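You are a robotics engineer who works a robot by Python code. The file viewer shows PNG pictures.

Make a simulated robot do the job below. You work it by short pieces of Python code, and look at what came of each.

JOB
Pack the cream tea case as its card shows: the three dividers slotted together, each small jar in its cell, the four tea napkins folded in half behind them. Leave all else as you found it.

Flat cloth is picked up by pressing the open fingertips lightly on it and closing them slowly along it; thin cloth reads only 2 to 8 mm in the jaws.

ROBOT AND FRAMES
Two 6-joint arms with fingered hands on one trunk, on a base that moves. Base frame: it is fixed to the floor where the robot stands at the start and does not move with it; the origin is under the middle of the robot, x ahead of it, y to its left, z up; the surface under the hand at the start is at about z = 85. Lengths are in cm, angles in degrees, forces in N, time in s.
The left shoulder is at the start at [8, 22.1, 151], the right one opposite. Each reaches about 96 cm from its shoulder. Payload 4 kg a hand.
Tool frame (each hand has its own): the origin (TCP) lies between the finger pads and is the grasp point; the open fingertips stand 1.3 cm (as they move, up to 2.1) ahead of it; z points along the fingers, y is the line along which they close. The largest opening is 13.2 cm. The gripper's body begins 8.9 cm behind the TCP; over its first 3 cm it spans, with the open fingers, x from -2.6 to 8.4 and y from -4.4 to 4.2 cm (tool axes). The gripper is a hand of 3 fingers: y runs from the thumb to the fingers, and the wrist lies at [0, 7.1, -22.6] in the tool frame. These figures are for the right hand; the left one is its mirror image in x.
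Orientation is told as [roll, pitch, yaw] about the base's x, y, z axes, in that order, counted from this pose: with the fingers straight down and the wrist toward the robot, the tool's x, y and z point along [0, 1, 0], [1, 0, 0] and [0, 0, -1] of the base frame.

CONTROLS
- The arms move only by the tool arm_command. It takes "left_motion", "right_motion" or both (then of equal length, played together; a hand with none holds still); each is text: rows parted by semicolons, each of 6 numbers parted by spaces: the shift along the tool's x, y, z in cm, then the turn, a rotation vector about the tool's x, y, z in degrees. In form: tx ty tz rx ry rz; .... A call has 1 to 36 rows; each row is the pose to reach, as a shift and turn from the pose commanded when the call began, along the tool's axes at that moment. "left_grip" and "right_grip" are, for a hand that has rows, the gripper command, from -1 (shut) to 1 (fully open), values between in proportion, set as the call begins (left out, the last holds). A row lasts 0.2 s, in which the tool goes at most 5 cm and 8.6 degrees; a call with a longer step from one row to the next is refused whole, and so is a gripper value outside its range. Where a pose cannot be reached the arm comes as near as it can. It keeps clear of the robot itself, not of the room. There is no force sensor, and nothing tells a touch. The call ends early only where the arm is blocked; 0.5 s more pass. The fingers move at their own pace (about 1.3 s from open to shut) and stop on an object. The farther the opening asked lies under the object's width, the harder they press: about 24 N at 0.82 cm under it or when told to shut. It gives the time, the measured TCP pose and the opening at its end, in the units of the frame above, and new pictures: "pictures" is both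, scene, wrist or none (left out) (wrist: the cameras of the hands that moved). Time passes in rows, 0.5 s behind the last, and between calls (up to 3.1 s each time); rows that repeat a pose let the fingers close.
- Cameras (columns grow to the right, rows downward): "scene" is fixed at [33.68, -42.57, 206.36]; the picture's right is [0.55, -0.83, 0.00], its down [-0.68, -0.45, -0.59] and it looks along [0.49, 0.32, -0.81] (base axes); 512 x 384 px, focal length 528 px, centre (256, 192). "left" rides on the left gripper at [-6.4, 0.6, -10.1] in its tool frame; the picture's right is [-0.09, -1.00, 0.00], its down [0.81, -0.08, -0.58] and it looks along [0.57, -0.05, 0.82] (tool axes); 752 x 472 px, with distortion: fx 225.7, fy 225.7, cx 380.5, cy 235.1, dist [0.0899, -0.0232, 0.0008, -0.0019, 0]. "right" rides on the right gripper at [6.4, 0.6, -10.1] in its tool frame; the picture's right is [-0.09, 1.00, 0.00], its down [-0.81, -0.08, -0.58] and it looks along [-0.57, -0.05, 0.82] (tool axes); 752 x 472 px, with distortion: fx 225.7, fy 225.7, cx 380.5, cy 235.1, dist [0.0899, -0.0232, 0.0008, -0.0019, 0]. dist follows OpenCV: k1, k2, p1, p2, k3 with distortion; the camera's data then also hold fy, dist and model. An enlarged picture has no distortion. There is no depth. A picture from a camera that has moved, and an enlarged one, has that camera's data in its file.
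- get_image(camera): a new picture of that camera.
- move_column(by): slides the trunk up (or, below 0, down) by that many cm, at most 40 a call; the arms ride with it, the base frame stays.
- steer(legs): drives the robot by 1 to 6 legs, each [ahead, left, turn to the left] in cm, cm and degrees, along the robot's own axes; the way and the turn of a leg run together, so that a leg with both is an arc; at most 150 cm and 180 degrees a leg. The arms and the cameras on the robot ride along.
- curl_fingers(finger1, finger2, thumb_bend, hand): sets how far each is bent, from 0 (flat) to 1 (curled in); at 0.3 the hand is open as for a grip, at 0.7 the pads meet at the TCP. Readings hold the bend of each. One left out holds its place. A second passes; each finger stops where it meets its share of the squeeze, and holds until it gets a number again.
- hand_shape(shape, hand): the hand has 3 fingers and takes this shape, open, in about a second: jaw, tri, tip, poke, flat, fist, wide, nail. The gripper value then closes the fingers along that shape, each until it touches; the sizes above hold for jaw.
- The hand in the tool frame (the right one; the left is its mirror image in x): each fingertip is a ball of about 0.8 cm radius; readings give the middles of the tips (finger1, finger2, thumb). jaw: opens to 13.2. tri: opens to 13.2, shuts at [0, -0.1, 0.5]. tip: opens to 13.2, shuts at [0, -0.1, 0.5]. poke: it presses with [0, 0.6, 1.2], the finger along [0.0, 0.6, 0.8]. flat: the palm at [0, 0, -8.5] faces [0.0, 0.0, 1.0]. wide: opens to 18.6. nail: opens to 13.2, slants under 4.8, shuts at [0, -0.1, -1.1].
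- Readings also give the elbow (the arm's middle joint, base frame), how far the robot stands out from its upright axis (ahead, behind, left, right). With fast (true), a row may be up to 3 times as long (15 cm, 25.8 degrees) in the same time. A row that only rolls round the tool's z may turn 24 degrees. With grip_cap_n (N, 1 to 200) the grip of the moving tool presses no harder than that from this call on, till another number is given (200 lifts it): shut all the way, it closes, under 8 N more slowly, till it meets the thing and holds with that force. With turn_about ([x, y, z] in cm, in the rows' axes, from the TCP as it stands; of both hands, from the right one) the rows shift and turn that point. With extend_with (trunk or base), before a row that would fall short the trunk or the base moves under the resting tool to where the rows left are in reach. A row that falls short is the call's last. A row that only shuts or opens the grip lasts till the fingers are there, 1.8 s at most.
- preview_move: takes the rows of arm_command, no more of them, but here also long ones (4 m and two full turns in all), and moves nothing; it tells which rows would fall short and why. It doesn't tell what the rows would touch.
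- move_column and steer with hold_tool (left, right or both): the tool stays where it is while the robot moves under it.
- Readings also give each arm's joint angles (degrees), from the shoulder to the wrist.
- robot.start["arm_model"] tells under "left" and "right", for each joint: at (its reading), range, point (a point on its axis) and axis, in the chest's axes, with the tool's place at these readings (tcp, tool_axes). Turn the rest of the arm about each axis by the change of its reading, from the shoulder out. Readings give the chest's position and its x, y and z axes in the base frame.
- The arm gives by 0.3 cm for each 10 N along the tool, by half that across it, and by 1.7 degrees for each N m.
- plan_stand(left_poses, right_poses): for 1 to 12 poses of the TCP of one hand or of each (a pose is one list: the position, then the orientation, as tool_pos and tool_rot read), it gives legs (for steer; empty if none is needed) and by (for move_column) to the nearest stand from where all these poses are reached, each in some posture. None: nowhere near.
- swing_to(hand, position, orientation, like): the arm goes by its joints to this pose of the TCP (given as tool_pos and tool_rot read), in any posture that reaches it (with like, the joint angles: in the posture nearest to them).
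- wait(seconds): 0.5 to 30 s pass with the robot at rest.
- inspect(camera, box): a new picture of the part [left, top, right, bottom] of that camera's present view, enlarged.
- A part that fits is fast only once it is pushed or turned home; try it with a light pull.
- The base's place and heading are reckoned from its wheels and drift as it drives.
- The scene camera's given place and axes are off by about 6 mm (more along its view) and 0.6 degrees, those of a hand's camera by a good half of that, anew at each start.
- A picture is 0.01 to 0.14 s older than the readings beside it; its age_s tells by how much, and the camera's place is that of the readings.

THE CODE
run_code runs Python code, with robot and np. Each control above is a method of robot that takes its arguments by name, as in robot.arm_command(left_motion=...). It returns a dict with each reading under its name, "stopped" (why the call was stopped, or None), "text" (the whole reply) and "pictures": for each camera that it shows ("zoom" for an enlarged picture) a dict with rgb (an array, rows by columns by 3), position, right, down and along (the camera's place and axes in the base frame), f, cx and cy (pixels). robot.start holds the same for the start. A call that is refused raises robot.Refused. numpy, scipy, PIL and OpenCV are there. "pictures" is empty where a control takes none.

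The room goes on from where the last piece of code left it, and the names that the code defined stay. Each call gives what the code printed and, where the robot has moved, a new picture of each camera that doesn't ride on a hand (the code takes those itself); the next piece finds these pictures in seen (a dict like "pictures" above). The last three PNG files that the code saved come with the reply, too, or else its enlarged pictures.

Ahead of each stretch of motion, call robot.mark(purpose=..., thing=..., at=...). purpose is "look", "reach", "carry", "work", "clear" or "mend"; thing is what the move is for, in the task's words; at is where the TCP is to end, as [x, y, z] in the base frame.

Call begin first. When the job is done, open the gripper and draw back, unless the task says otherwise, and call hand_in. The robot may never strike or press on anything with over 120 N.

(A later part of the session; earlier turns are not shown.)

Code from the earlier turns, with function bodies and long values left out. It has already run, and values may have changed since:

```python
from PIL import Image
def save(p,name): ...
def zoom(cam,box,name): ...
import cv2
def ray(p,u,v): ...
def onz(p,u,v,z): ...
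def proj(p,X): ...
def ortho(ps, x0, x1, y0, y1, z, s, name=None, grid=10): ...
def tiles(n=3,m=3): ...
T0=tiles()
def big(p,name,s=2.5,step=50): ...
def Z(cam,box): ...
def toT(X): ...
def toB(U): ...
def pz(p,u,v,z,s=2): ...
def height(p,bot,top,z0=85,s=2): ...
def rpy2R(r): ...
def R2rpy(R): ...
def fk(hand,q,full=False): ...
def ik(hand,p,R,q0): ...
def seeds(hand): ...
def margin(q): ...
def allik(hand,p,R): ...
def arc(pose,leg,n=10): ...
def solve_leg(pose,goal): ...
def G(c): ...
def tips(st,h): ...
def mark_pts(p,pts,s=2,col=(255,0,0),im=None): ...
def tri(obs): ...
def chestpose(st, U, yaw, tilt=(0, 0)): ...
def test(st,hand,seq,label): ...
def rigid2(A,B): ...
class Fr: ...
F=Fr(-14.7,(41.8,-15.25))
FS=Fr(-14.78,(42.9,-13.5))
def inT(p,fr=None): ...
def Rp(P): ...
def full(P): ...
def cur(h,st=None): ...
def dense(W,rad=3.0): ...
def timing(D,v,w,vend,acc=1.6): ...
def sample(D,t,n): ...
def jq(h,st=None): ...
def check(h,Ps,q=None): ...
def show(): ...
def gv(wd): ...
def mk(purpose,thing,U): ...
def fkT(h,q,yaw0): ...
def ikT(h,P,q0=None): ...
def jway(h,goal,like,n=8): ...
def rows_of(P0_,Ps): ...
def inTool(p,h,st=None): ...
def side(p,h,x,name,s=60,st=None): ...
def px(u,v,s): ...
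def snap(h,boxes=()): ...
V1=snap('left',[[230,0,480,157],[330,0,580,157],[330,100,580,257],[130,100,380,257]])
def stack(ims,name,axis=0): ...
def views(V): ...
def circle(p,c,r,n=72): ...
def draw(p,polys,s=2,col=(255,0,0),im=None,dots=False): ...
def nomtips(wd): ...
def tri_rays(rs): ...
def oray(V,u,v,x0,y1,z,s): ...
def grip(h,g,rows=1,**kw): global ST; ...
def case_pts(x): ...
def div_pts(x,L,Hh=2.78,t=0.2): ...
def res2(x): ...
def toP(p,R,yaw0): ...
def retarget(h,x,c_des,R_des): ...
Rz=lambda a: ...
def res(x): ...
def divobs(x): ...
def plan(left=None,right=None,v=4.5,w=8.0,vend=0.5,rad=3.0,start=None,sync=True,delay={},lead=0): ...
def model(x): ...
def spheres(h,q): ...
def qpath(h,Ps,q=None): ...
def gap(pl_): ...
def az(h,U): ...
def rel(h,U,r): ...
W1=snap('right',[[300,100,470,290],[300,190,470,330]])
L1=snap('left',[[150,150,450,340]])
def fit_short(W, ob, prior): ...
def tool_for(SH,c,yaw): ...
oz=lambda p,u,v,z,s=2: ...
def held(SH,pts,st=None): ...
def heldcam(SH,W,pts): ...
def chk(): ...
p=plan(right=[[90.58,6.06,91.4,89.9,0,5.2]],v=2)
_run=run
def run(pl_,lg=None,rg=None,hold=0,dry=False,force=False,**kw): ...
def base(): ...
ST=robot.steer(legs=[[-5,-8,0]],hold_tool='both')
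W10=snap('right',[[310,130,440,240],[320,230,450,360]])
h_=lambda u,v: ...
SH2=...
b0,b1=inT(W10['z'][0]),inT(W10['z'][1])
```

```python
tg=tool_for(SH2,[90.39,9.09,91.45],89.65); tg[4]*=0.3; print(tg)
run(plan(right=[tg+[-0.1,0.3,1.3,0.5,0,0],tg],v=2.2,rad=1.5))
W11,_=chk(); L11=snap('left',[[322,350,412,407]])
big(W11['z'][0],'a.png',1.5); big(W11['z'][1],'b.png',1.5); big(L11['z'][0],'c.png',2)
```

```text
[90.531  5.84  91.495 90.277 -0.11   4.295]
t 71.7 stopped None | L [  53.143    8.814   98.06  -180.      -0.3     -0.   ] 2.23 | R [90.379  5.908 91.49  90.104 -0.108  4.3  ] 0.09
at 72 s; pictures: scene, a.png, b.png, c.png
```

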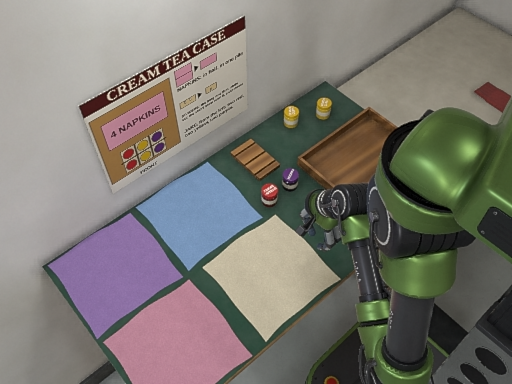

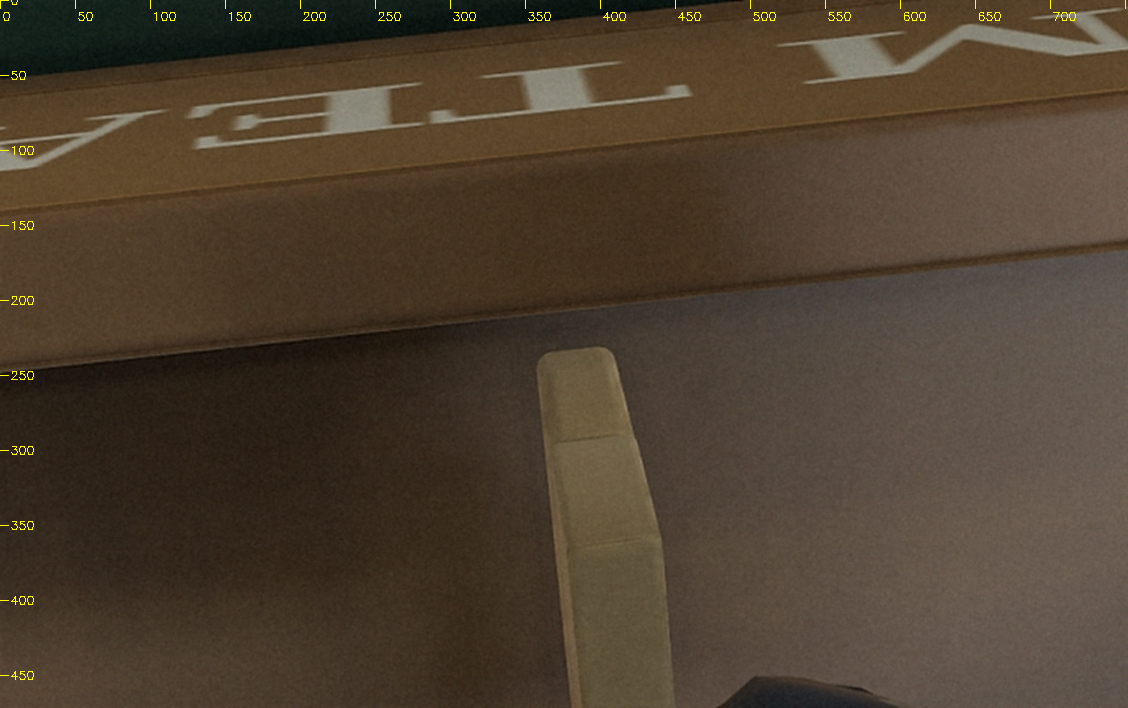

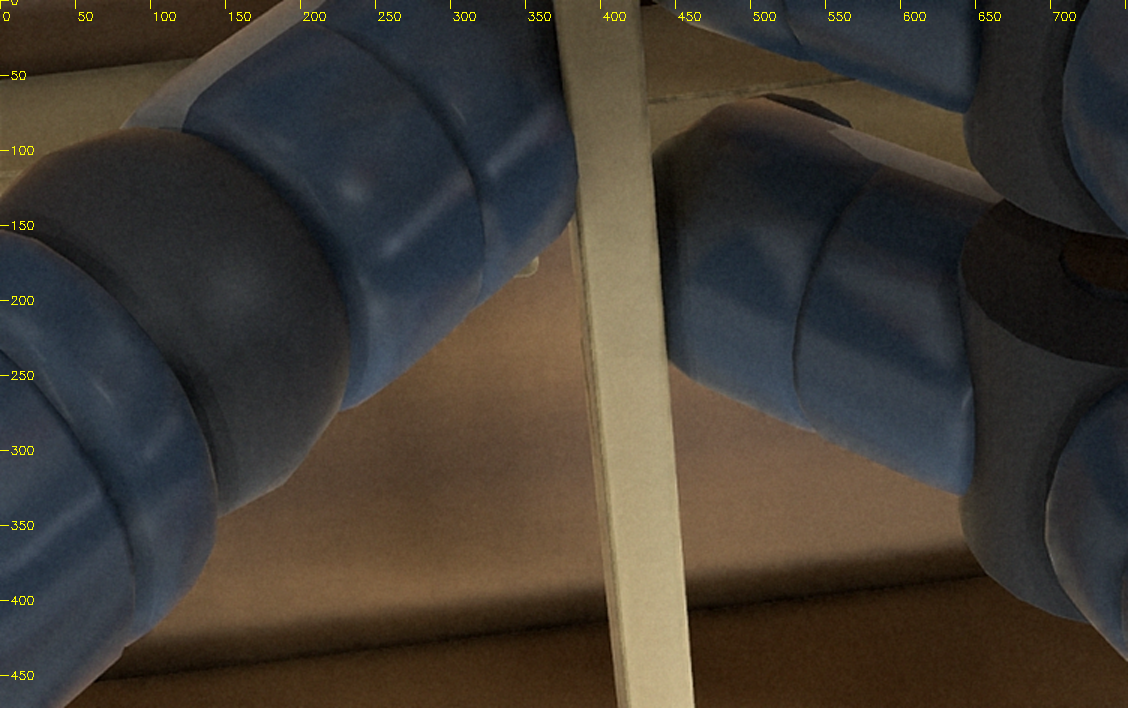

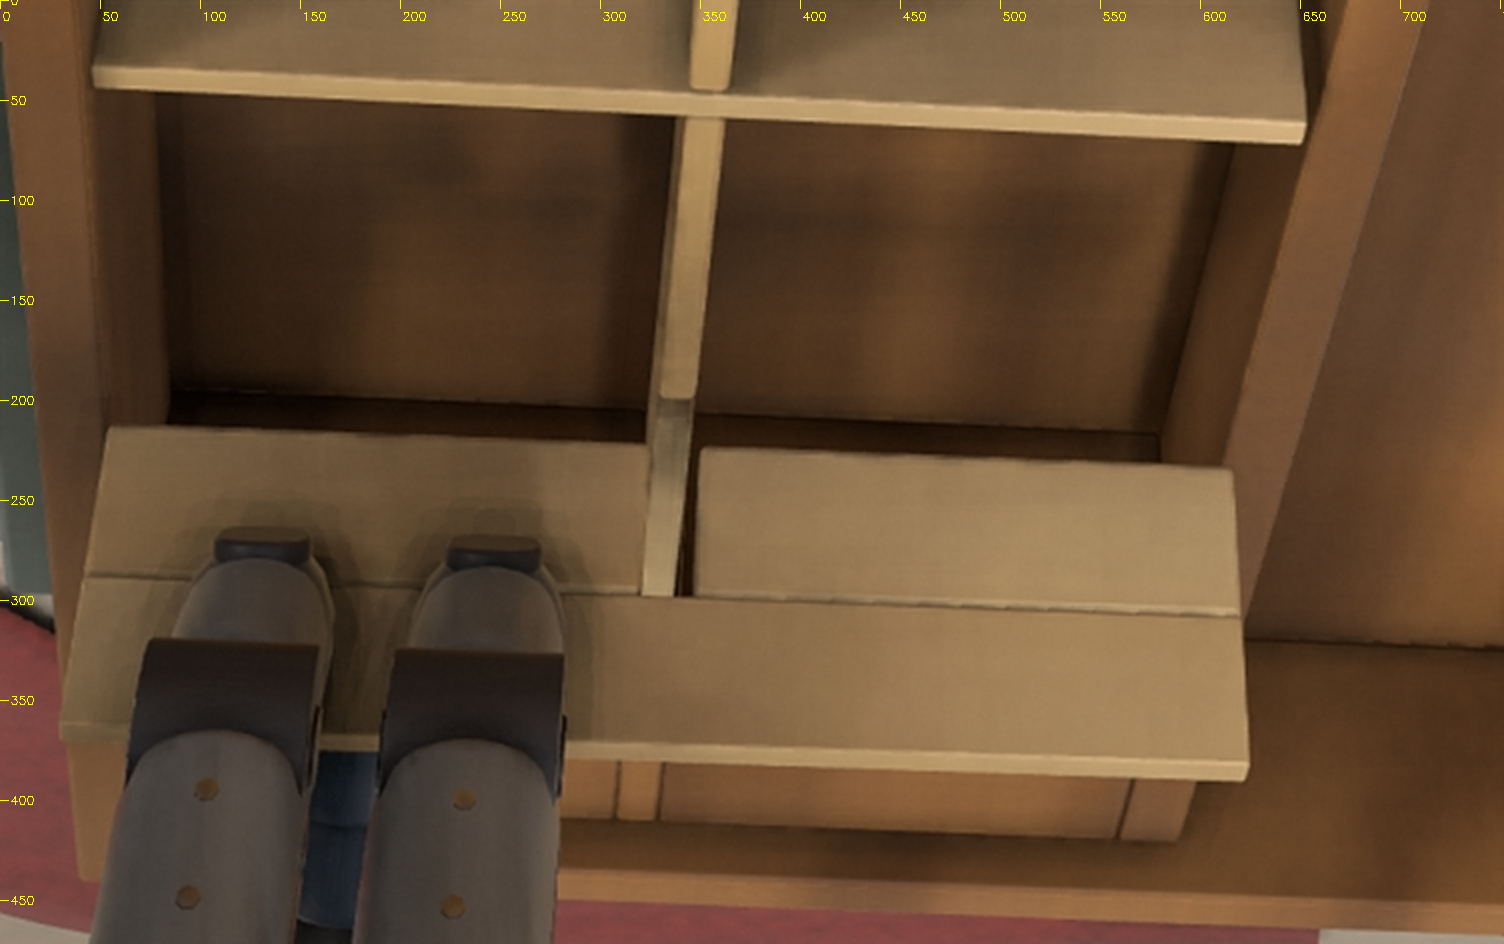

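```python
P=cur('right'); A=P+[0.14,0.0,0,0,0,0]
run({'right':(P,np.array([A+[0,0,-d,0,0,0] for d in (.15,.4,.8,1.2,1.5)]))})
W12,_=chk(); L12=snap('left',[[322,350,412,407]])
stack([np.vstack([W['z'][0]['rgb'],W['z'][1]['rgb'],L['z'][0]['rgb']]) for W,L in ((W12,L12),)],'a.png',1)
```

```text
t 73.0 stopped None | L [  53.143    8.814   98.06  -180.      -0.3     -0.   ] 2.23 | R [90.539  5.929 89.96  90.104 -0.108  4.3  ] 0.09
at 73 s; pictures: scene, a.png
```

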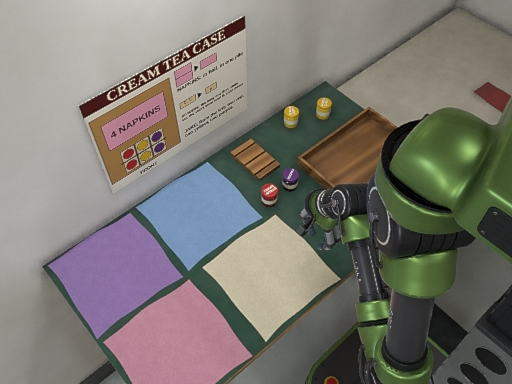

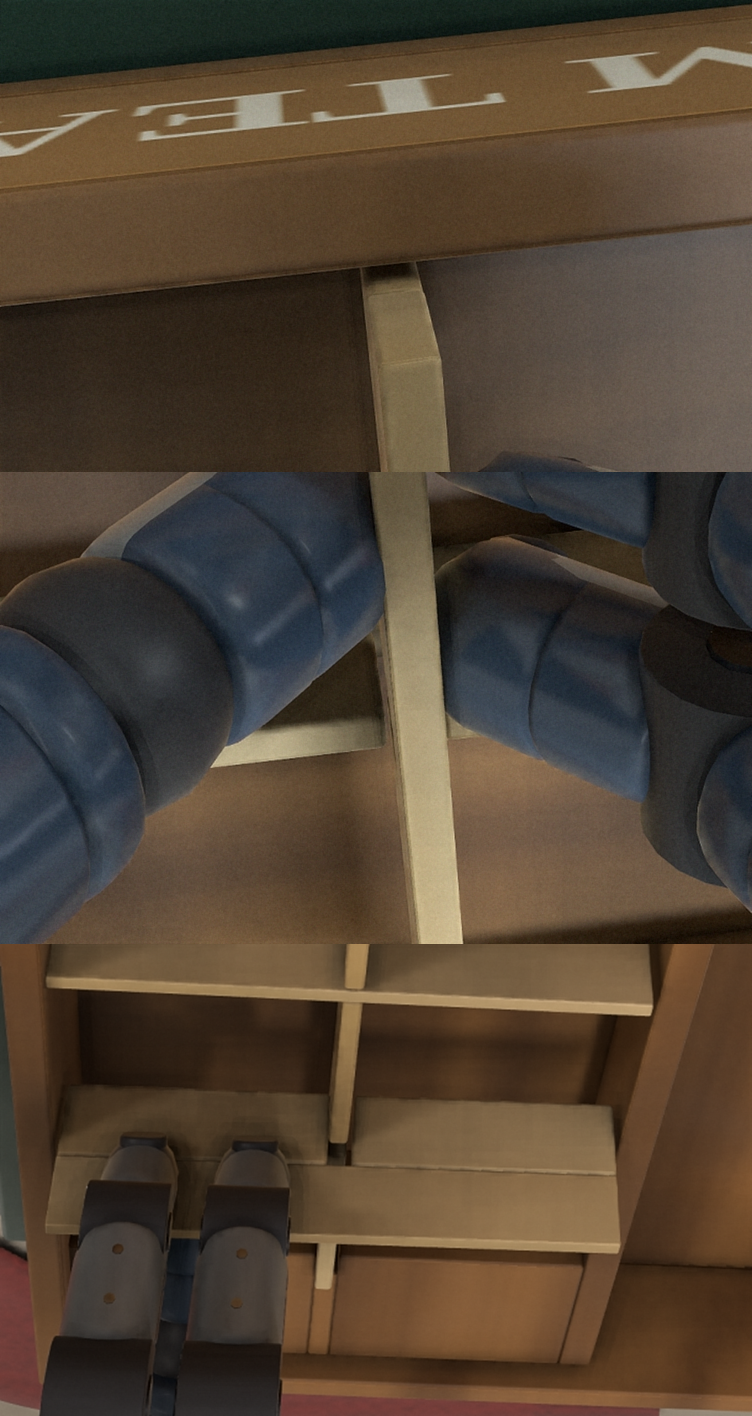

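```python
P=cur('right')
run({'right':(P,np.array([P+[0,0,-d,0,0,0] for d in (.3,.7,1.1,1.5,1.75)]))})
W13,_=chk(); L13=snap('left',[[322,340,412,397],[340,220,640,330]])
stack([np.vstack([W['z'][0]['rgb'],W['z'][1]['rgb'],L['z'][0]['rgb']]) for W,L in ((W13,L13),)],'a.png',1)
stack([ortho([inT(t,FS) for t in T0],52,100,5,54,z,18,grid=2) for z in (85,90.6)],'b.png',1)
stack([ortho(views(V),52,100,5,54,90.6,18,grid=2) for V in (V1,W1)],'c.png',1)
```

```text
t 74.5 stopped None | L [  53.133    8.811   98.06  -180.      -0.3     -0.   ] 2.23 | R [90.486  5.894 88.25  90.104 -0.108  4.3  ] 0.09
at 74 s; pictures: scene, a.png, b.png, c.png
```

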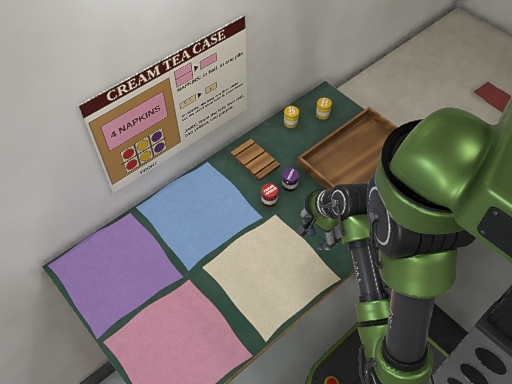

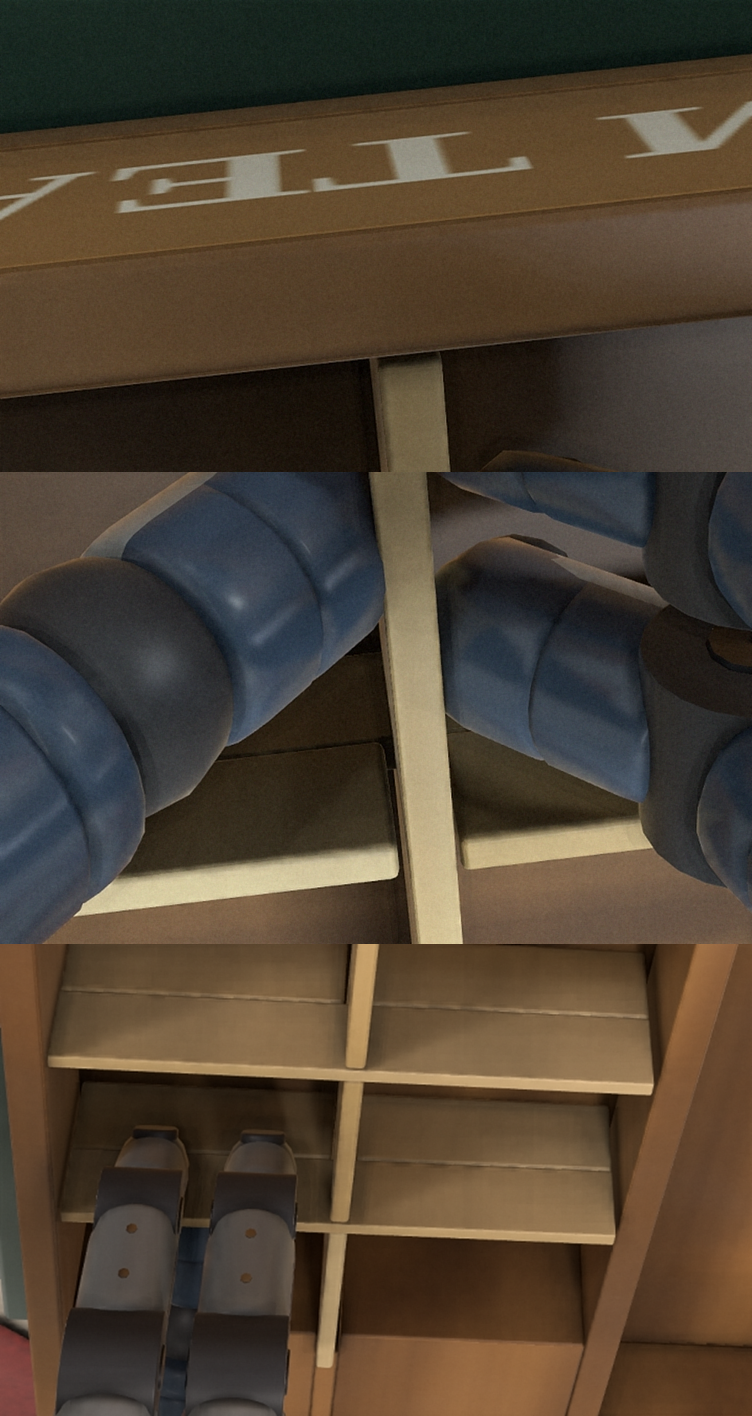

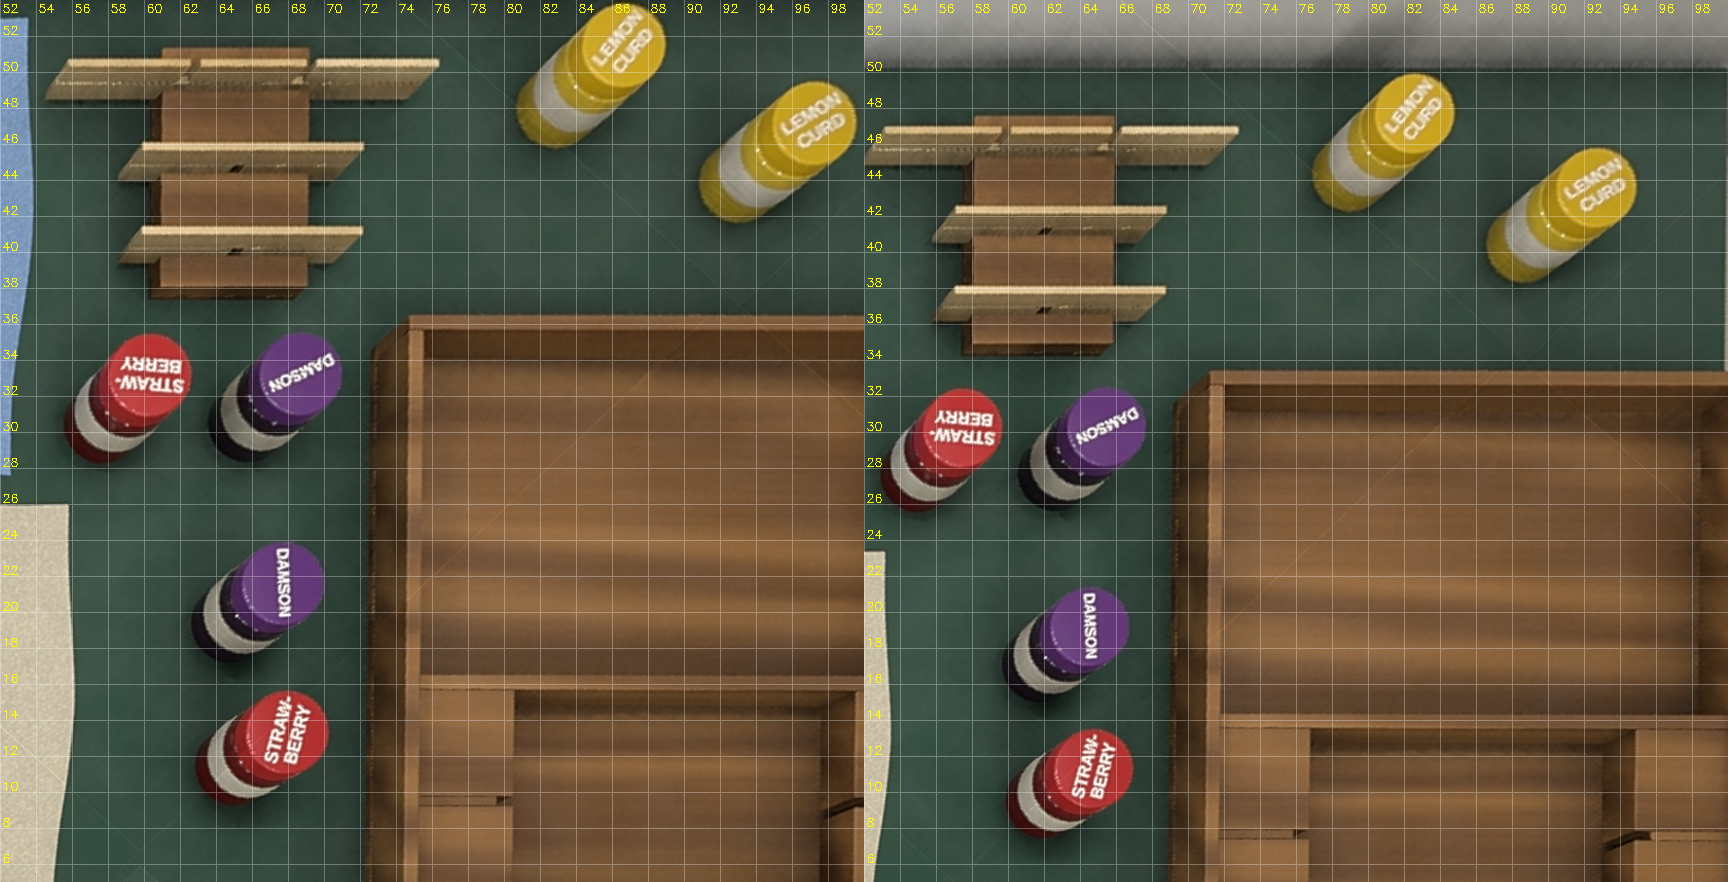

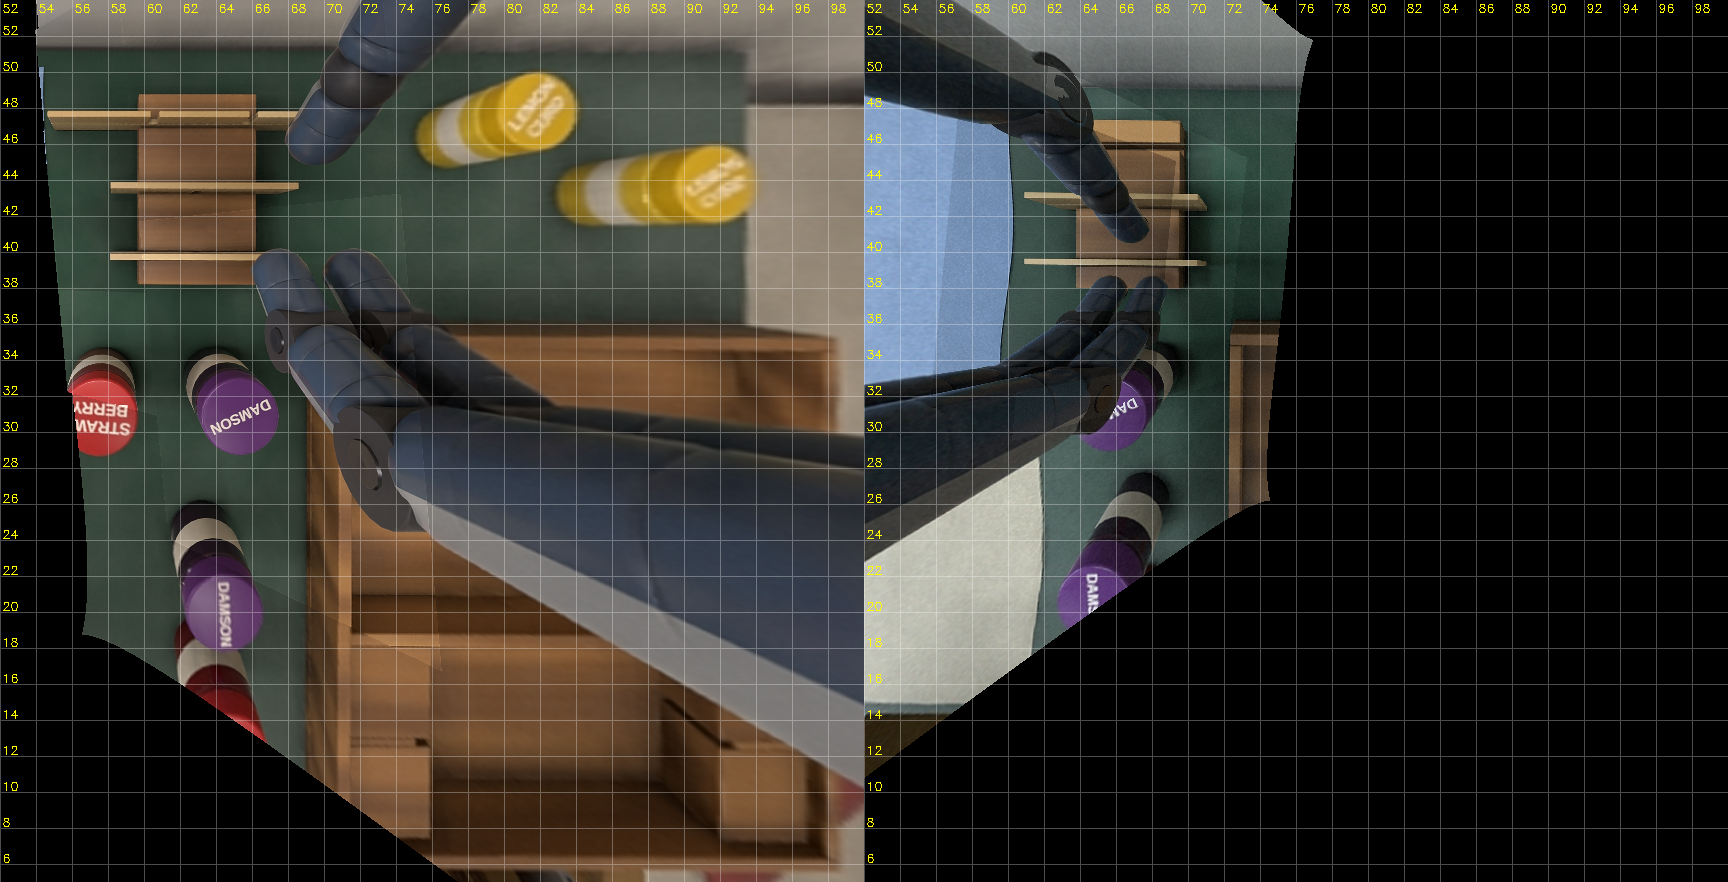

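```python
np.set_printoptions(precision=2,suppress=True,linewidth=150)
JAR=dict(P1=(64.55,19.8),P2=(65.45,30.85),Y2=(92.6,44.0),Y1=(82.5,48.1),R2=(57.45,30.75),R1=(64.75,11.85))
CELL=dict(P1=(93.55,12.1),P2=(93.5,5.95),Y2=(87.3,12.15),Y1=(87.25,6.0),R2=(81.1,12.2),R1=(81.05,6.05))
def jpose(xy,z,yaw=135): 
    y=Rp(full([0,0,0,yaw]))[:,1]; return np.array([xy[0]-0.15*y[0],xy[1]-0.15*y[1],z,yaw,0,0])
for k in JAR:
    print(k,[np.round(ikT('right',jpose(xy,z),[0,10,90,-30,-80,-130])[0]).astype(int) for xy,z in ((JAR[k],90),(CELL[k],90.5))],[round(ikT('right',jpose(xy,z),[0,10,90,-30,-80,-130])[1],2) for xy,z in ((JAR[k],90),(CELL[k],97))])
P=cur('right')
mk('clear','second short divider',P+[0,0,4,0,0,0])
run(plan(right=[P+[0,0,4,0,0,-2]],left=[[46,10,99,-165]],v=3,lead=2,vend=2),rg=gv(1.8))
p=plan(left=[[22,20,100,-100]],right=[[86,8,96.5,100],jpose(JAR['P1'],96.5),jpose(JAR['P1'],93.0)],rad=3,sync=False)
print(gap(p))
mk('reach','purple jar',jpose(JAR['P1'],90))
run(p,rg=gv(6.4),lg=gv(4.4))
W14=snap('right',[[250,120,520,330]]); save(W14['p'],'a.png')
ortho(views(W14),52,82,3,37,90.3,25,'b.png',grid=1);
```

```text
P1 [array([-42,   4,  98, -41, -97, -99]), array([   5,  -25,  125,  -27,  -69, -137])] [np.float64(0.0), np.float64(0.0)]
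P2 [array([ -32,   16,   82,  -39,  -88, -104]), array([   6,  -35,  130,  -27,  -65, -136])] [np.float64(0.0), np.float64(0.0)]
Y2 [array([   1,   25,   68,  -30,  -66, -130]), array([ -11,  -24,  124,  -34,  -78, -122])] [np.float64(0.0), np.float64(0.0)]
Y1 [array([  -9,   35,   52,  -35,  -66, -117]), array([ -16,  -34,  130,  -36,  -77, -116])] [np.float64(0.0), np.float64(0.0)]
R2 [array([-40,  24,  70, -40, -90, -96]), array([ -26,  -21,  122,  -38,  -87, -112])] [np.float64(0.0), np.float64(0.0)]
R1 [array([ -51,   -5,  107,  -41, -103,  -93]), array([ -34,  -29,  127,  -39,  -89, -103])] [np.float64(0.0), np.float64(0.0)]
t 77.9 stopped None | L [  45.86   10.05   98.98 -165.3    -0.05    0.19] 2.23 | R [90.47  5.87 92.21 90.1  -0.    2.3 ] 1.86
[25.6 24.4 22.6 21.  19.5 17.9 16.5 15.5 15.1 15.7 16.1 16.4]
t 80.9 stopped None | L [ 21.95  19.87  99.96 -99.6   -0.03  -0.2 ] 4.39 | R [ 64.62  19.83  93.03 135.    -0.07  -0.07] 6.37
at 81 s; pictures: scene, a.png, b.png
```

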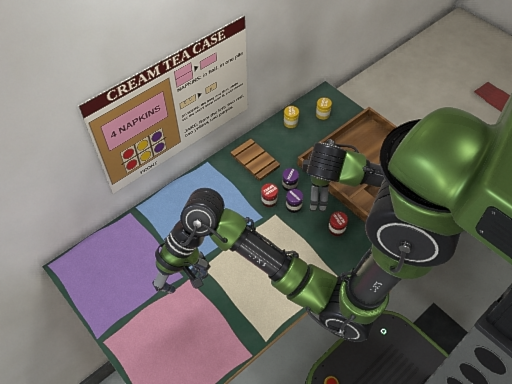

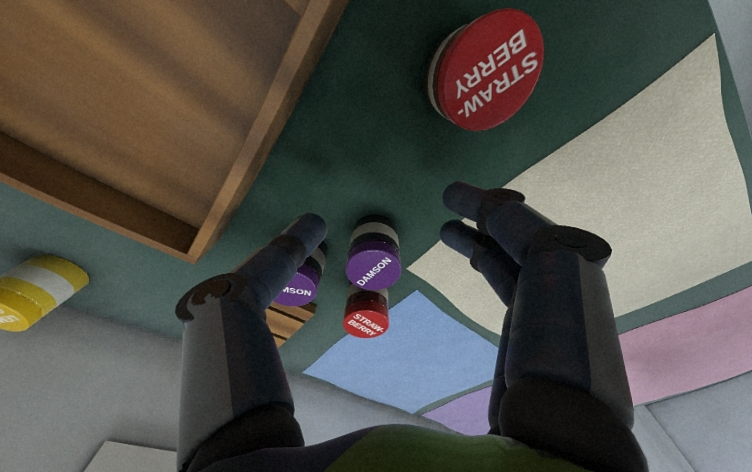

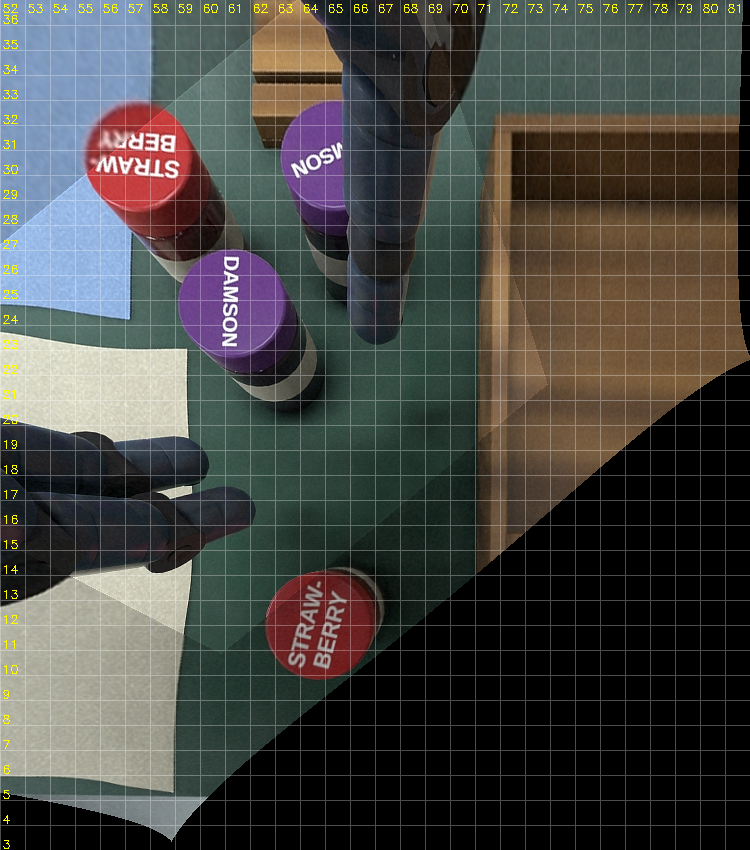

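```python
zs_=Z('scene',[245,150,365,240])
stack([ortho(views(L13),52,82,3,37,90.3,20,grid=2),ortho(views(L1),52,82,3,37,90.3,20,grid=2),ortho([inT(zs_,FS)],52,82,3,37,90.3,20,grid=2)],'b.png',1); save(zs_,'a.png')
```

```text
at 81 s; pictures: b.png, a.png
```

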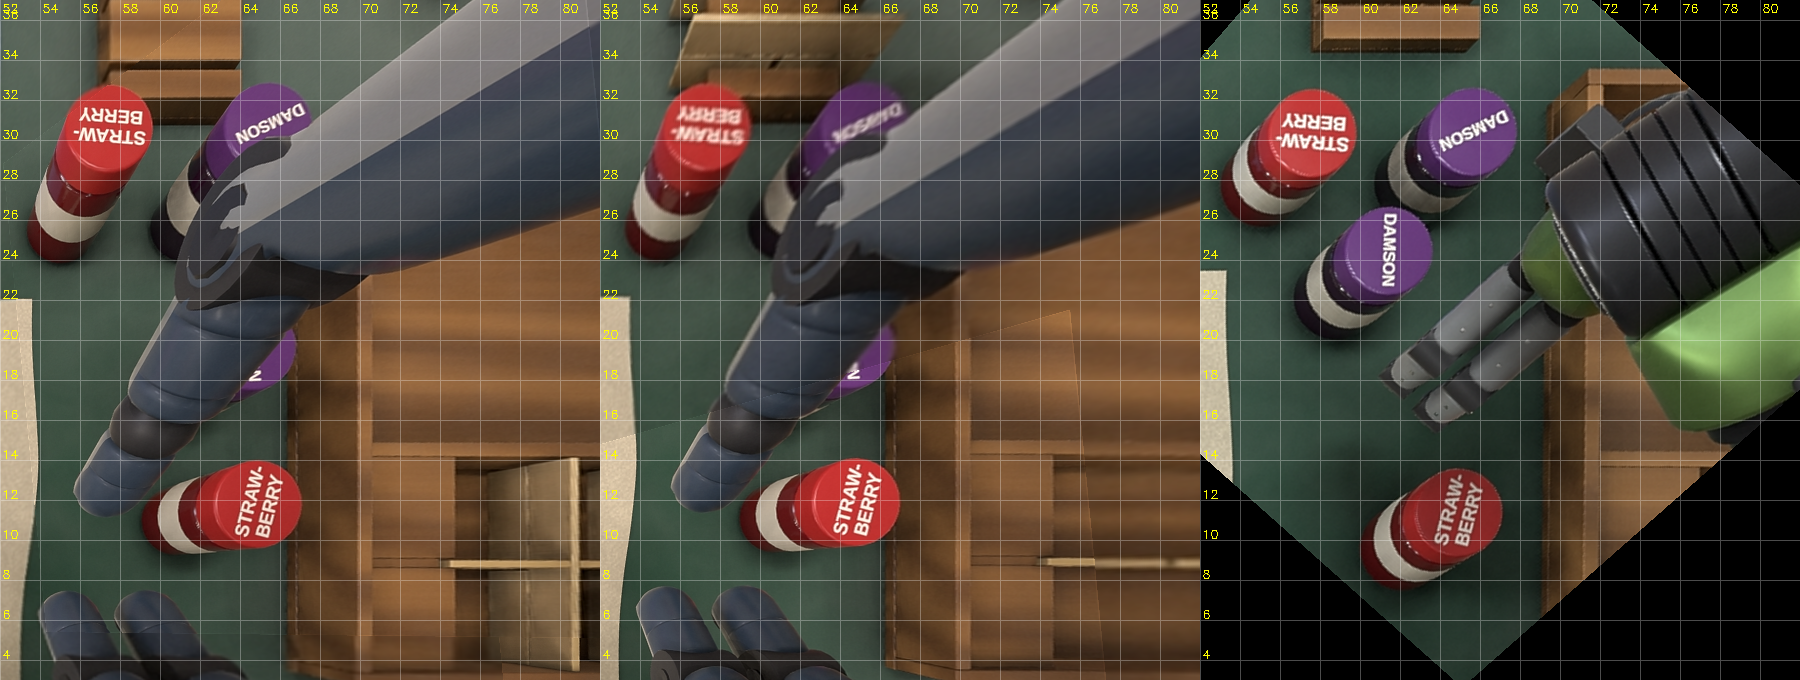

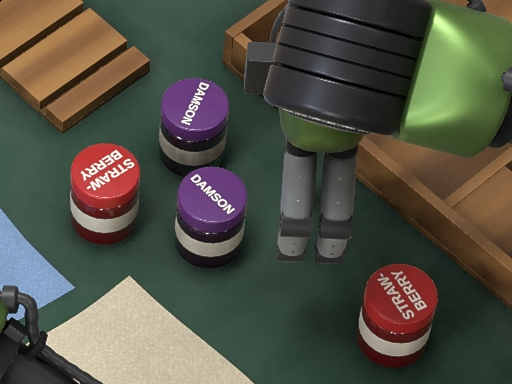

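```python
JAR['P1']=(61.3,24.85)
def lidview(xy,name='b.png',z=90.3,w=9):
    W=snap('right',[[250,110,520,330]])
    im=ortho(views(W),xy[0]-w,xy[0]+w,xy[1]-w,xy[1]+w,z,36,grid=1); cv2.circle(im,(w*36,w*36),int(2.17*36),(0,255,0),1,cv2.LINE_AA)
    Image.fromarray(im).save(name); return W
mk('mend','purple jar (it has shifted)',jpose(JAR['P1'],90,178))
run(plan(right=[jpose(JAR['P1'],92.8,178)]),rg=gv(6.0))
W15=lidview(JAR['P1'])
```

```text
t 83.0 stopped None | L [ 21.96  19.87  99.95 -99.6   -0.03  -0.2 ] 4.39 | R [ 61.3   25.01  92.81 178.1   -0.2    0.01] 5.98
at 83 s; pictures: scene, b.png
```

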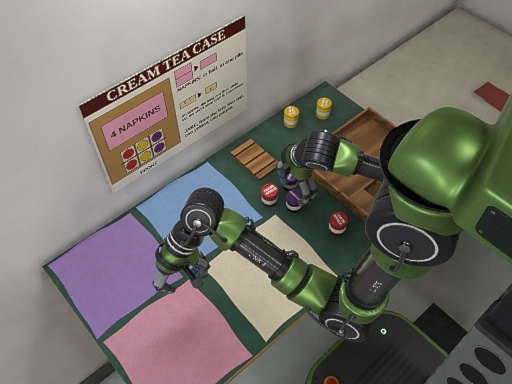

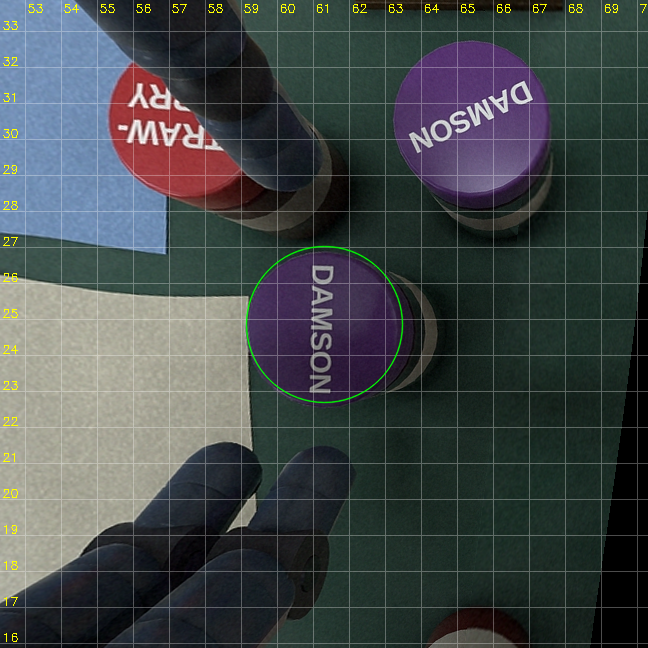

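```python
def take(k,yaw=135,name='jar'):
    run(plan(right=[jpose(JAR[k],90.0,yaw)],v=2.2))
    grip('right',gv(3.2),grip_cap_n=14)
    assert 3.6<ST['right_width']<4.7, 'grip width'
    mk('carry',name,jpose(CELL[k],90.5))
    c=CELL[k]
    p=plan(right=[jpose(JAR[k],97.5,yaw),jpose(c,97.5),jpose(c,94.0)],rad=3,v=4.2); g=gap(p).min(); assert g>4,g
    run(p)
    W=snap('right',[[250,110,520,330]]); 
    a=ortho(views(W),c[0]-9,c[0]+9,c[1]-9,c[1]+9,88.35,36,grid=1); cv2.circle(a,(324,324),int(2.2*36),(0,255,0),1,cv2.LINE_AA)
    b=ortho(views(W),c[0]-9,c[0]+9,c[1]-9,c[1]+9,94.3,36,grid=1); cv2.circle(b,(324,324),int(2.17*36),(0,255,0),1,cv2.LINE_AA)
    stack([a,b],'b.png',1); return W
JAR['P1']=(61.25,24.75)
mk('reach','purple jar',jpose(JAR['P1'],90,178))
W16=take('P1',178,'purple jar'); save(W16['p'],'a.png')
```

```text
t 84.2 stopped None | L [ 21.96  19.87  99.95 -99.6   -0.03  -0.2 ] 4.39 | R [ 61.24  24.91  89.96 178.1    0.4    0.09] 5.98
t 85.3 stopped None | L [ 21.97  19.87  99.95 -99.6   -0.03  -0.2 ] 4.39 | R [ 61.24  24.92  89.95 178.1    0.4    0.09] 3.84
[[1.21, 2.78, 0.51], [-1.18, 2.51, 0.43], [0.06, -2.57, 0.31]]
t 88.6 stopped None | L [ 21.97  19.89  99.96 -99.6   -0.03  -0.2 ] 4.39 | R [ 93.72  12.19  94.08 134.9   -0.21   0.21] 3.77
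at 89 s; pictures: scene, b.png, a.png
```

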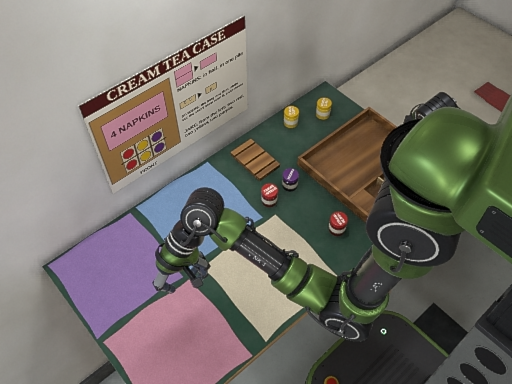

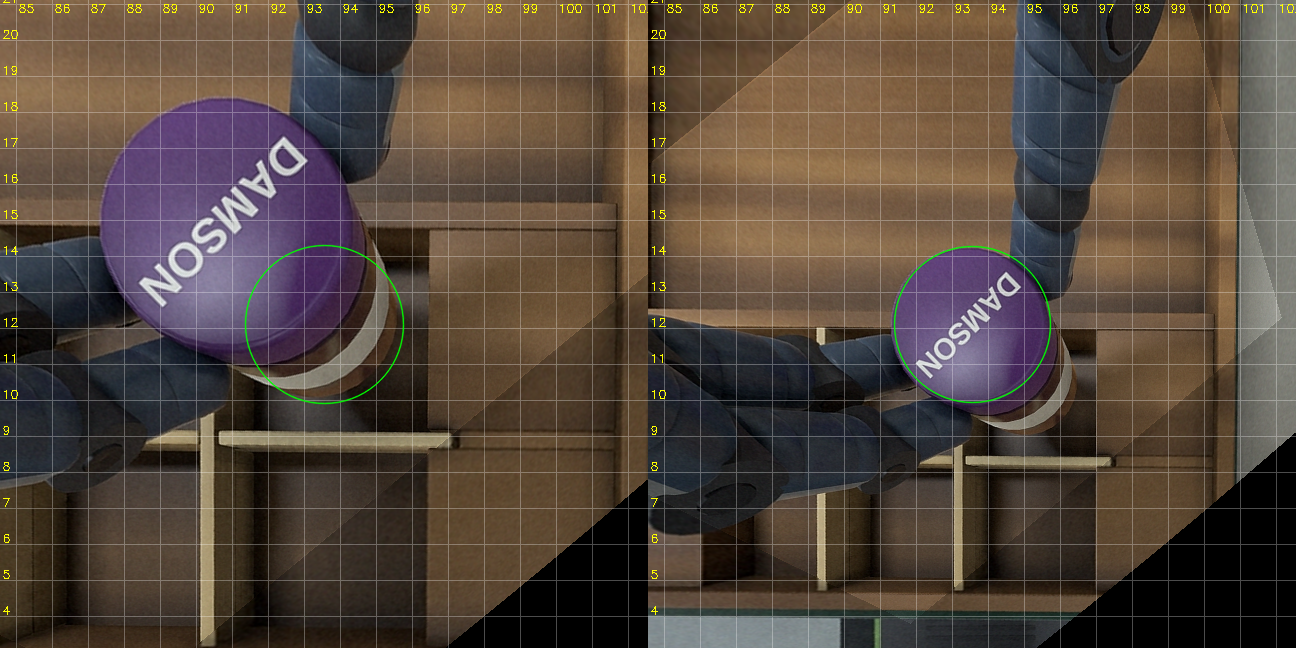

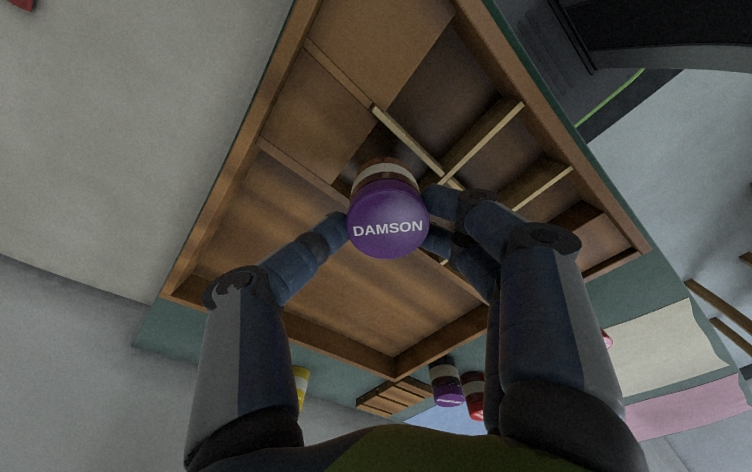

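```python
def put_and_next(k,name,nk=None,nname=None,yaw=135):
    c=CELL[k]
    run(plan(right=[jpose(c,90.45)],v=2.0))
    W=snap('right',[[300,130,480,290]])
    mk('clear',name,jpose(c,96))
    run(plan(right=[jpose(c,93.2)],v=3,lead=2,vend=2),rg=gv(5.4))
    if nk:
        mk('reach',nname,jpose(JAR[nk],90,yaw))
        p=plan(right=[jpose(c,96),jpose(JAR[nk],96,yaw),jpose(JAR[nk],92.8,yaw)],rad=3); g=gap(p).min(); assert g>4,g
        run(p,rg=gv(6.0))
        W2=lidview(JAR[nk]); stack([W['z'][0],W2['p']],'a.png')
    return W
JAR['P2']=(65.4,30.7)
put_and_next('P1','purple jar','P2','second purple jar');
```

```text
t 89.5 stopped None | L [ 21.98  19.88  99.96 -99.6   -0.03  -0.2 ] 4.39 | R [ 93.63  12.21  90.53 134.9    0.14  -0.  ] 3.77
t 91.9 stopped None | L [ 21.98  19.88  99.96 -99.6   -0.03  -0.2 ] 4.39 | R [ 93.64  12.16  93.08 135.4   -0.07  -0.35] 5.36
t 94.8 stopped None | L [ 22.    19.91  99.96 -99.6   -0.03  -0.2 ] 4.39 | R [ 65.6   30.97  92.88 134.8    0.07  -0.07] 5.96
at 95 s; pictures: scene, b.png, a.png
```

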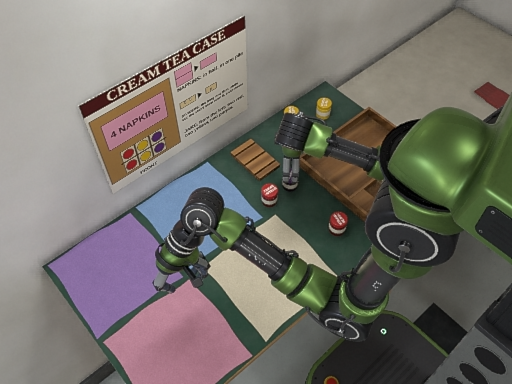

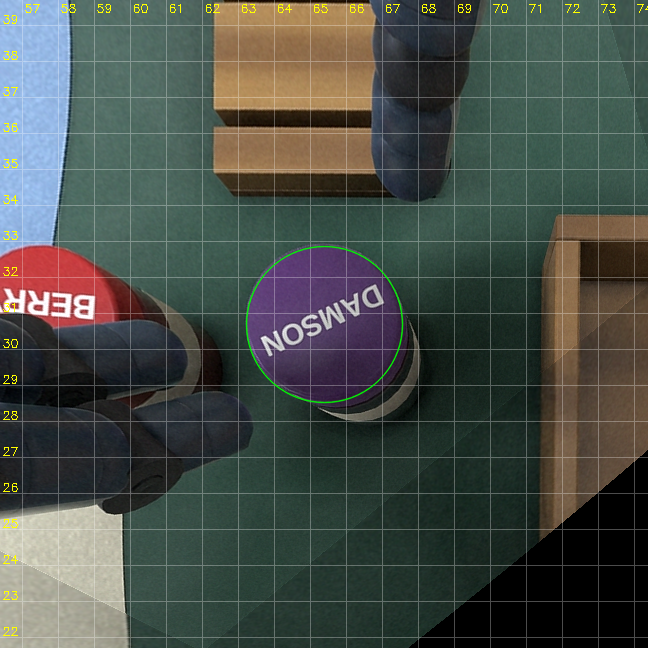

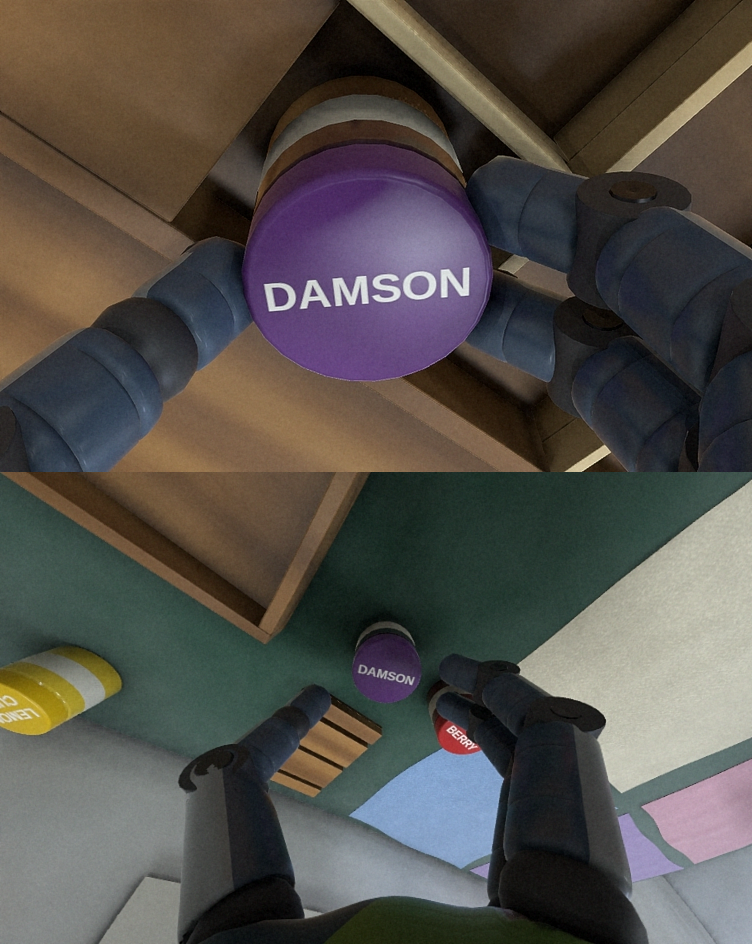

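```python
CELL=dict(P1=(93.55,12.1),P2=(93.45,5.9),Y2=(87.3,12.12),Y1=(87.22,5.95),R2=(81.1,12.17),R1=(81.03,6.0))
W17=take('P2',135,'second purple jar'); save(W17['p'],'a.png')
```

```text
t 95.9 stopped None | L [ 21.99  19.92  99.96 -99.6   -0.03  -0.2 ] 4.39 | R [ 65.49  30.76  89.96 134.8    0.07  -0.07] 5.96
t 97.0 stopped None | L [ 21.99  19.92  99.96 -99.6   -0.03  -0.2 ] 4.39 | R [ 65.48  30.8   89.96 134.8    0.07  -0.07] 3.77
[[1.12, 2.71, 0.51], [-1.21, 2.51, 0.5], [0.04, -2.66, 0.36]]
t 100.3 stopped None | L [ 22.03  19.94  99.97 -99.6   -0.03  -0.2 ] 4.39 | R [ 93.64   6.12  94.04 135.3   -0.14   0.42] 3.66
at 100 s; pictures: scene, b.png, a.png
```

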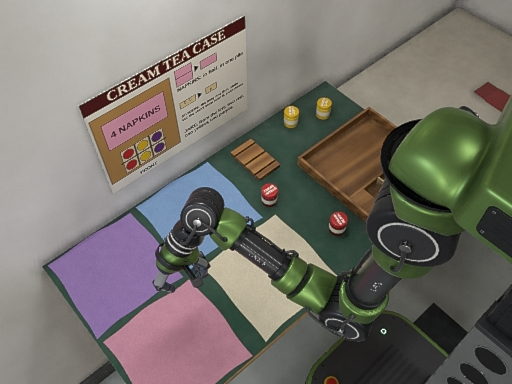

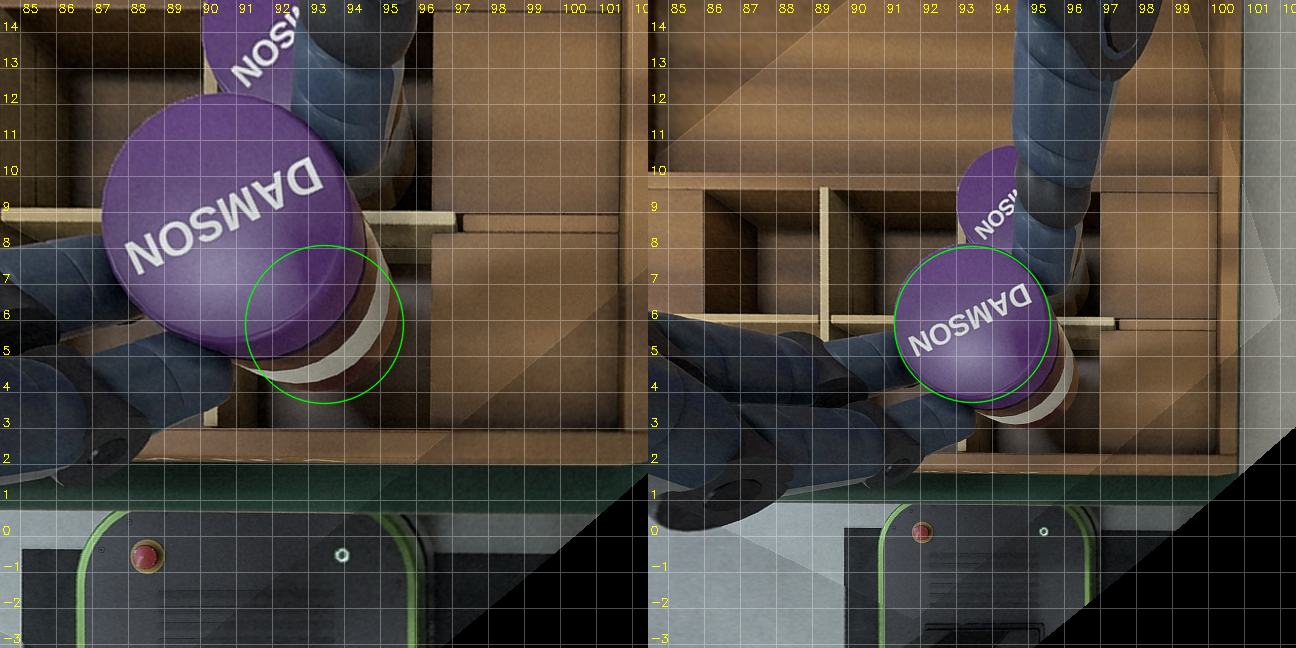

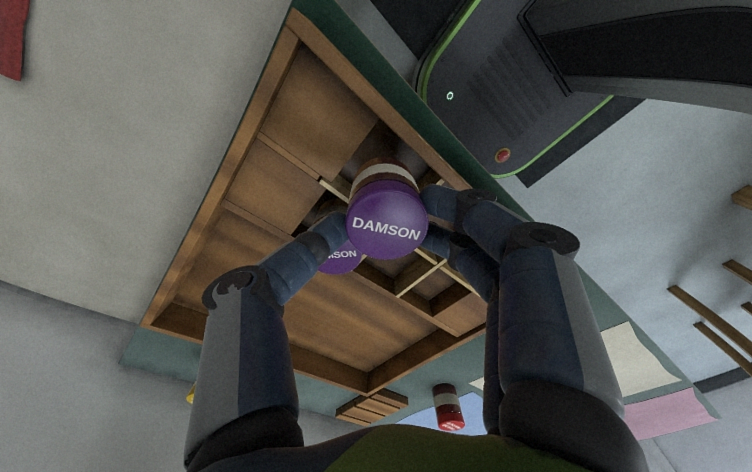

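```python
put_and_next('P2','second purple jar','Y2','yellow jar');
```

```text
t 101.3 stopped None | L [ 22.    19.9   99.97 -99.6   -0.03  -0.2 ] 4.39 | R [ 93.53   6.    90.57 134.9    0.21   0.07] 3.66
t 103.5 stopped None | L [ 22.01  19.91  99.97 -99.6   -0.03  -0.2 ] 4.39 | R [ 93.59   5.92  93.   134.9   -0.21  -0.21] 5.41
t 107.2 stopped None | L [ 22.02  19.92  99.97 -99.6   -0.03  -0.2 ] 4.39 | R [ 92.66  44.14  92.76 134.9   -0.    -0.14] 5.96
at 107 s; pictures: scene, b.png, a.png
```

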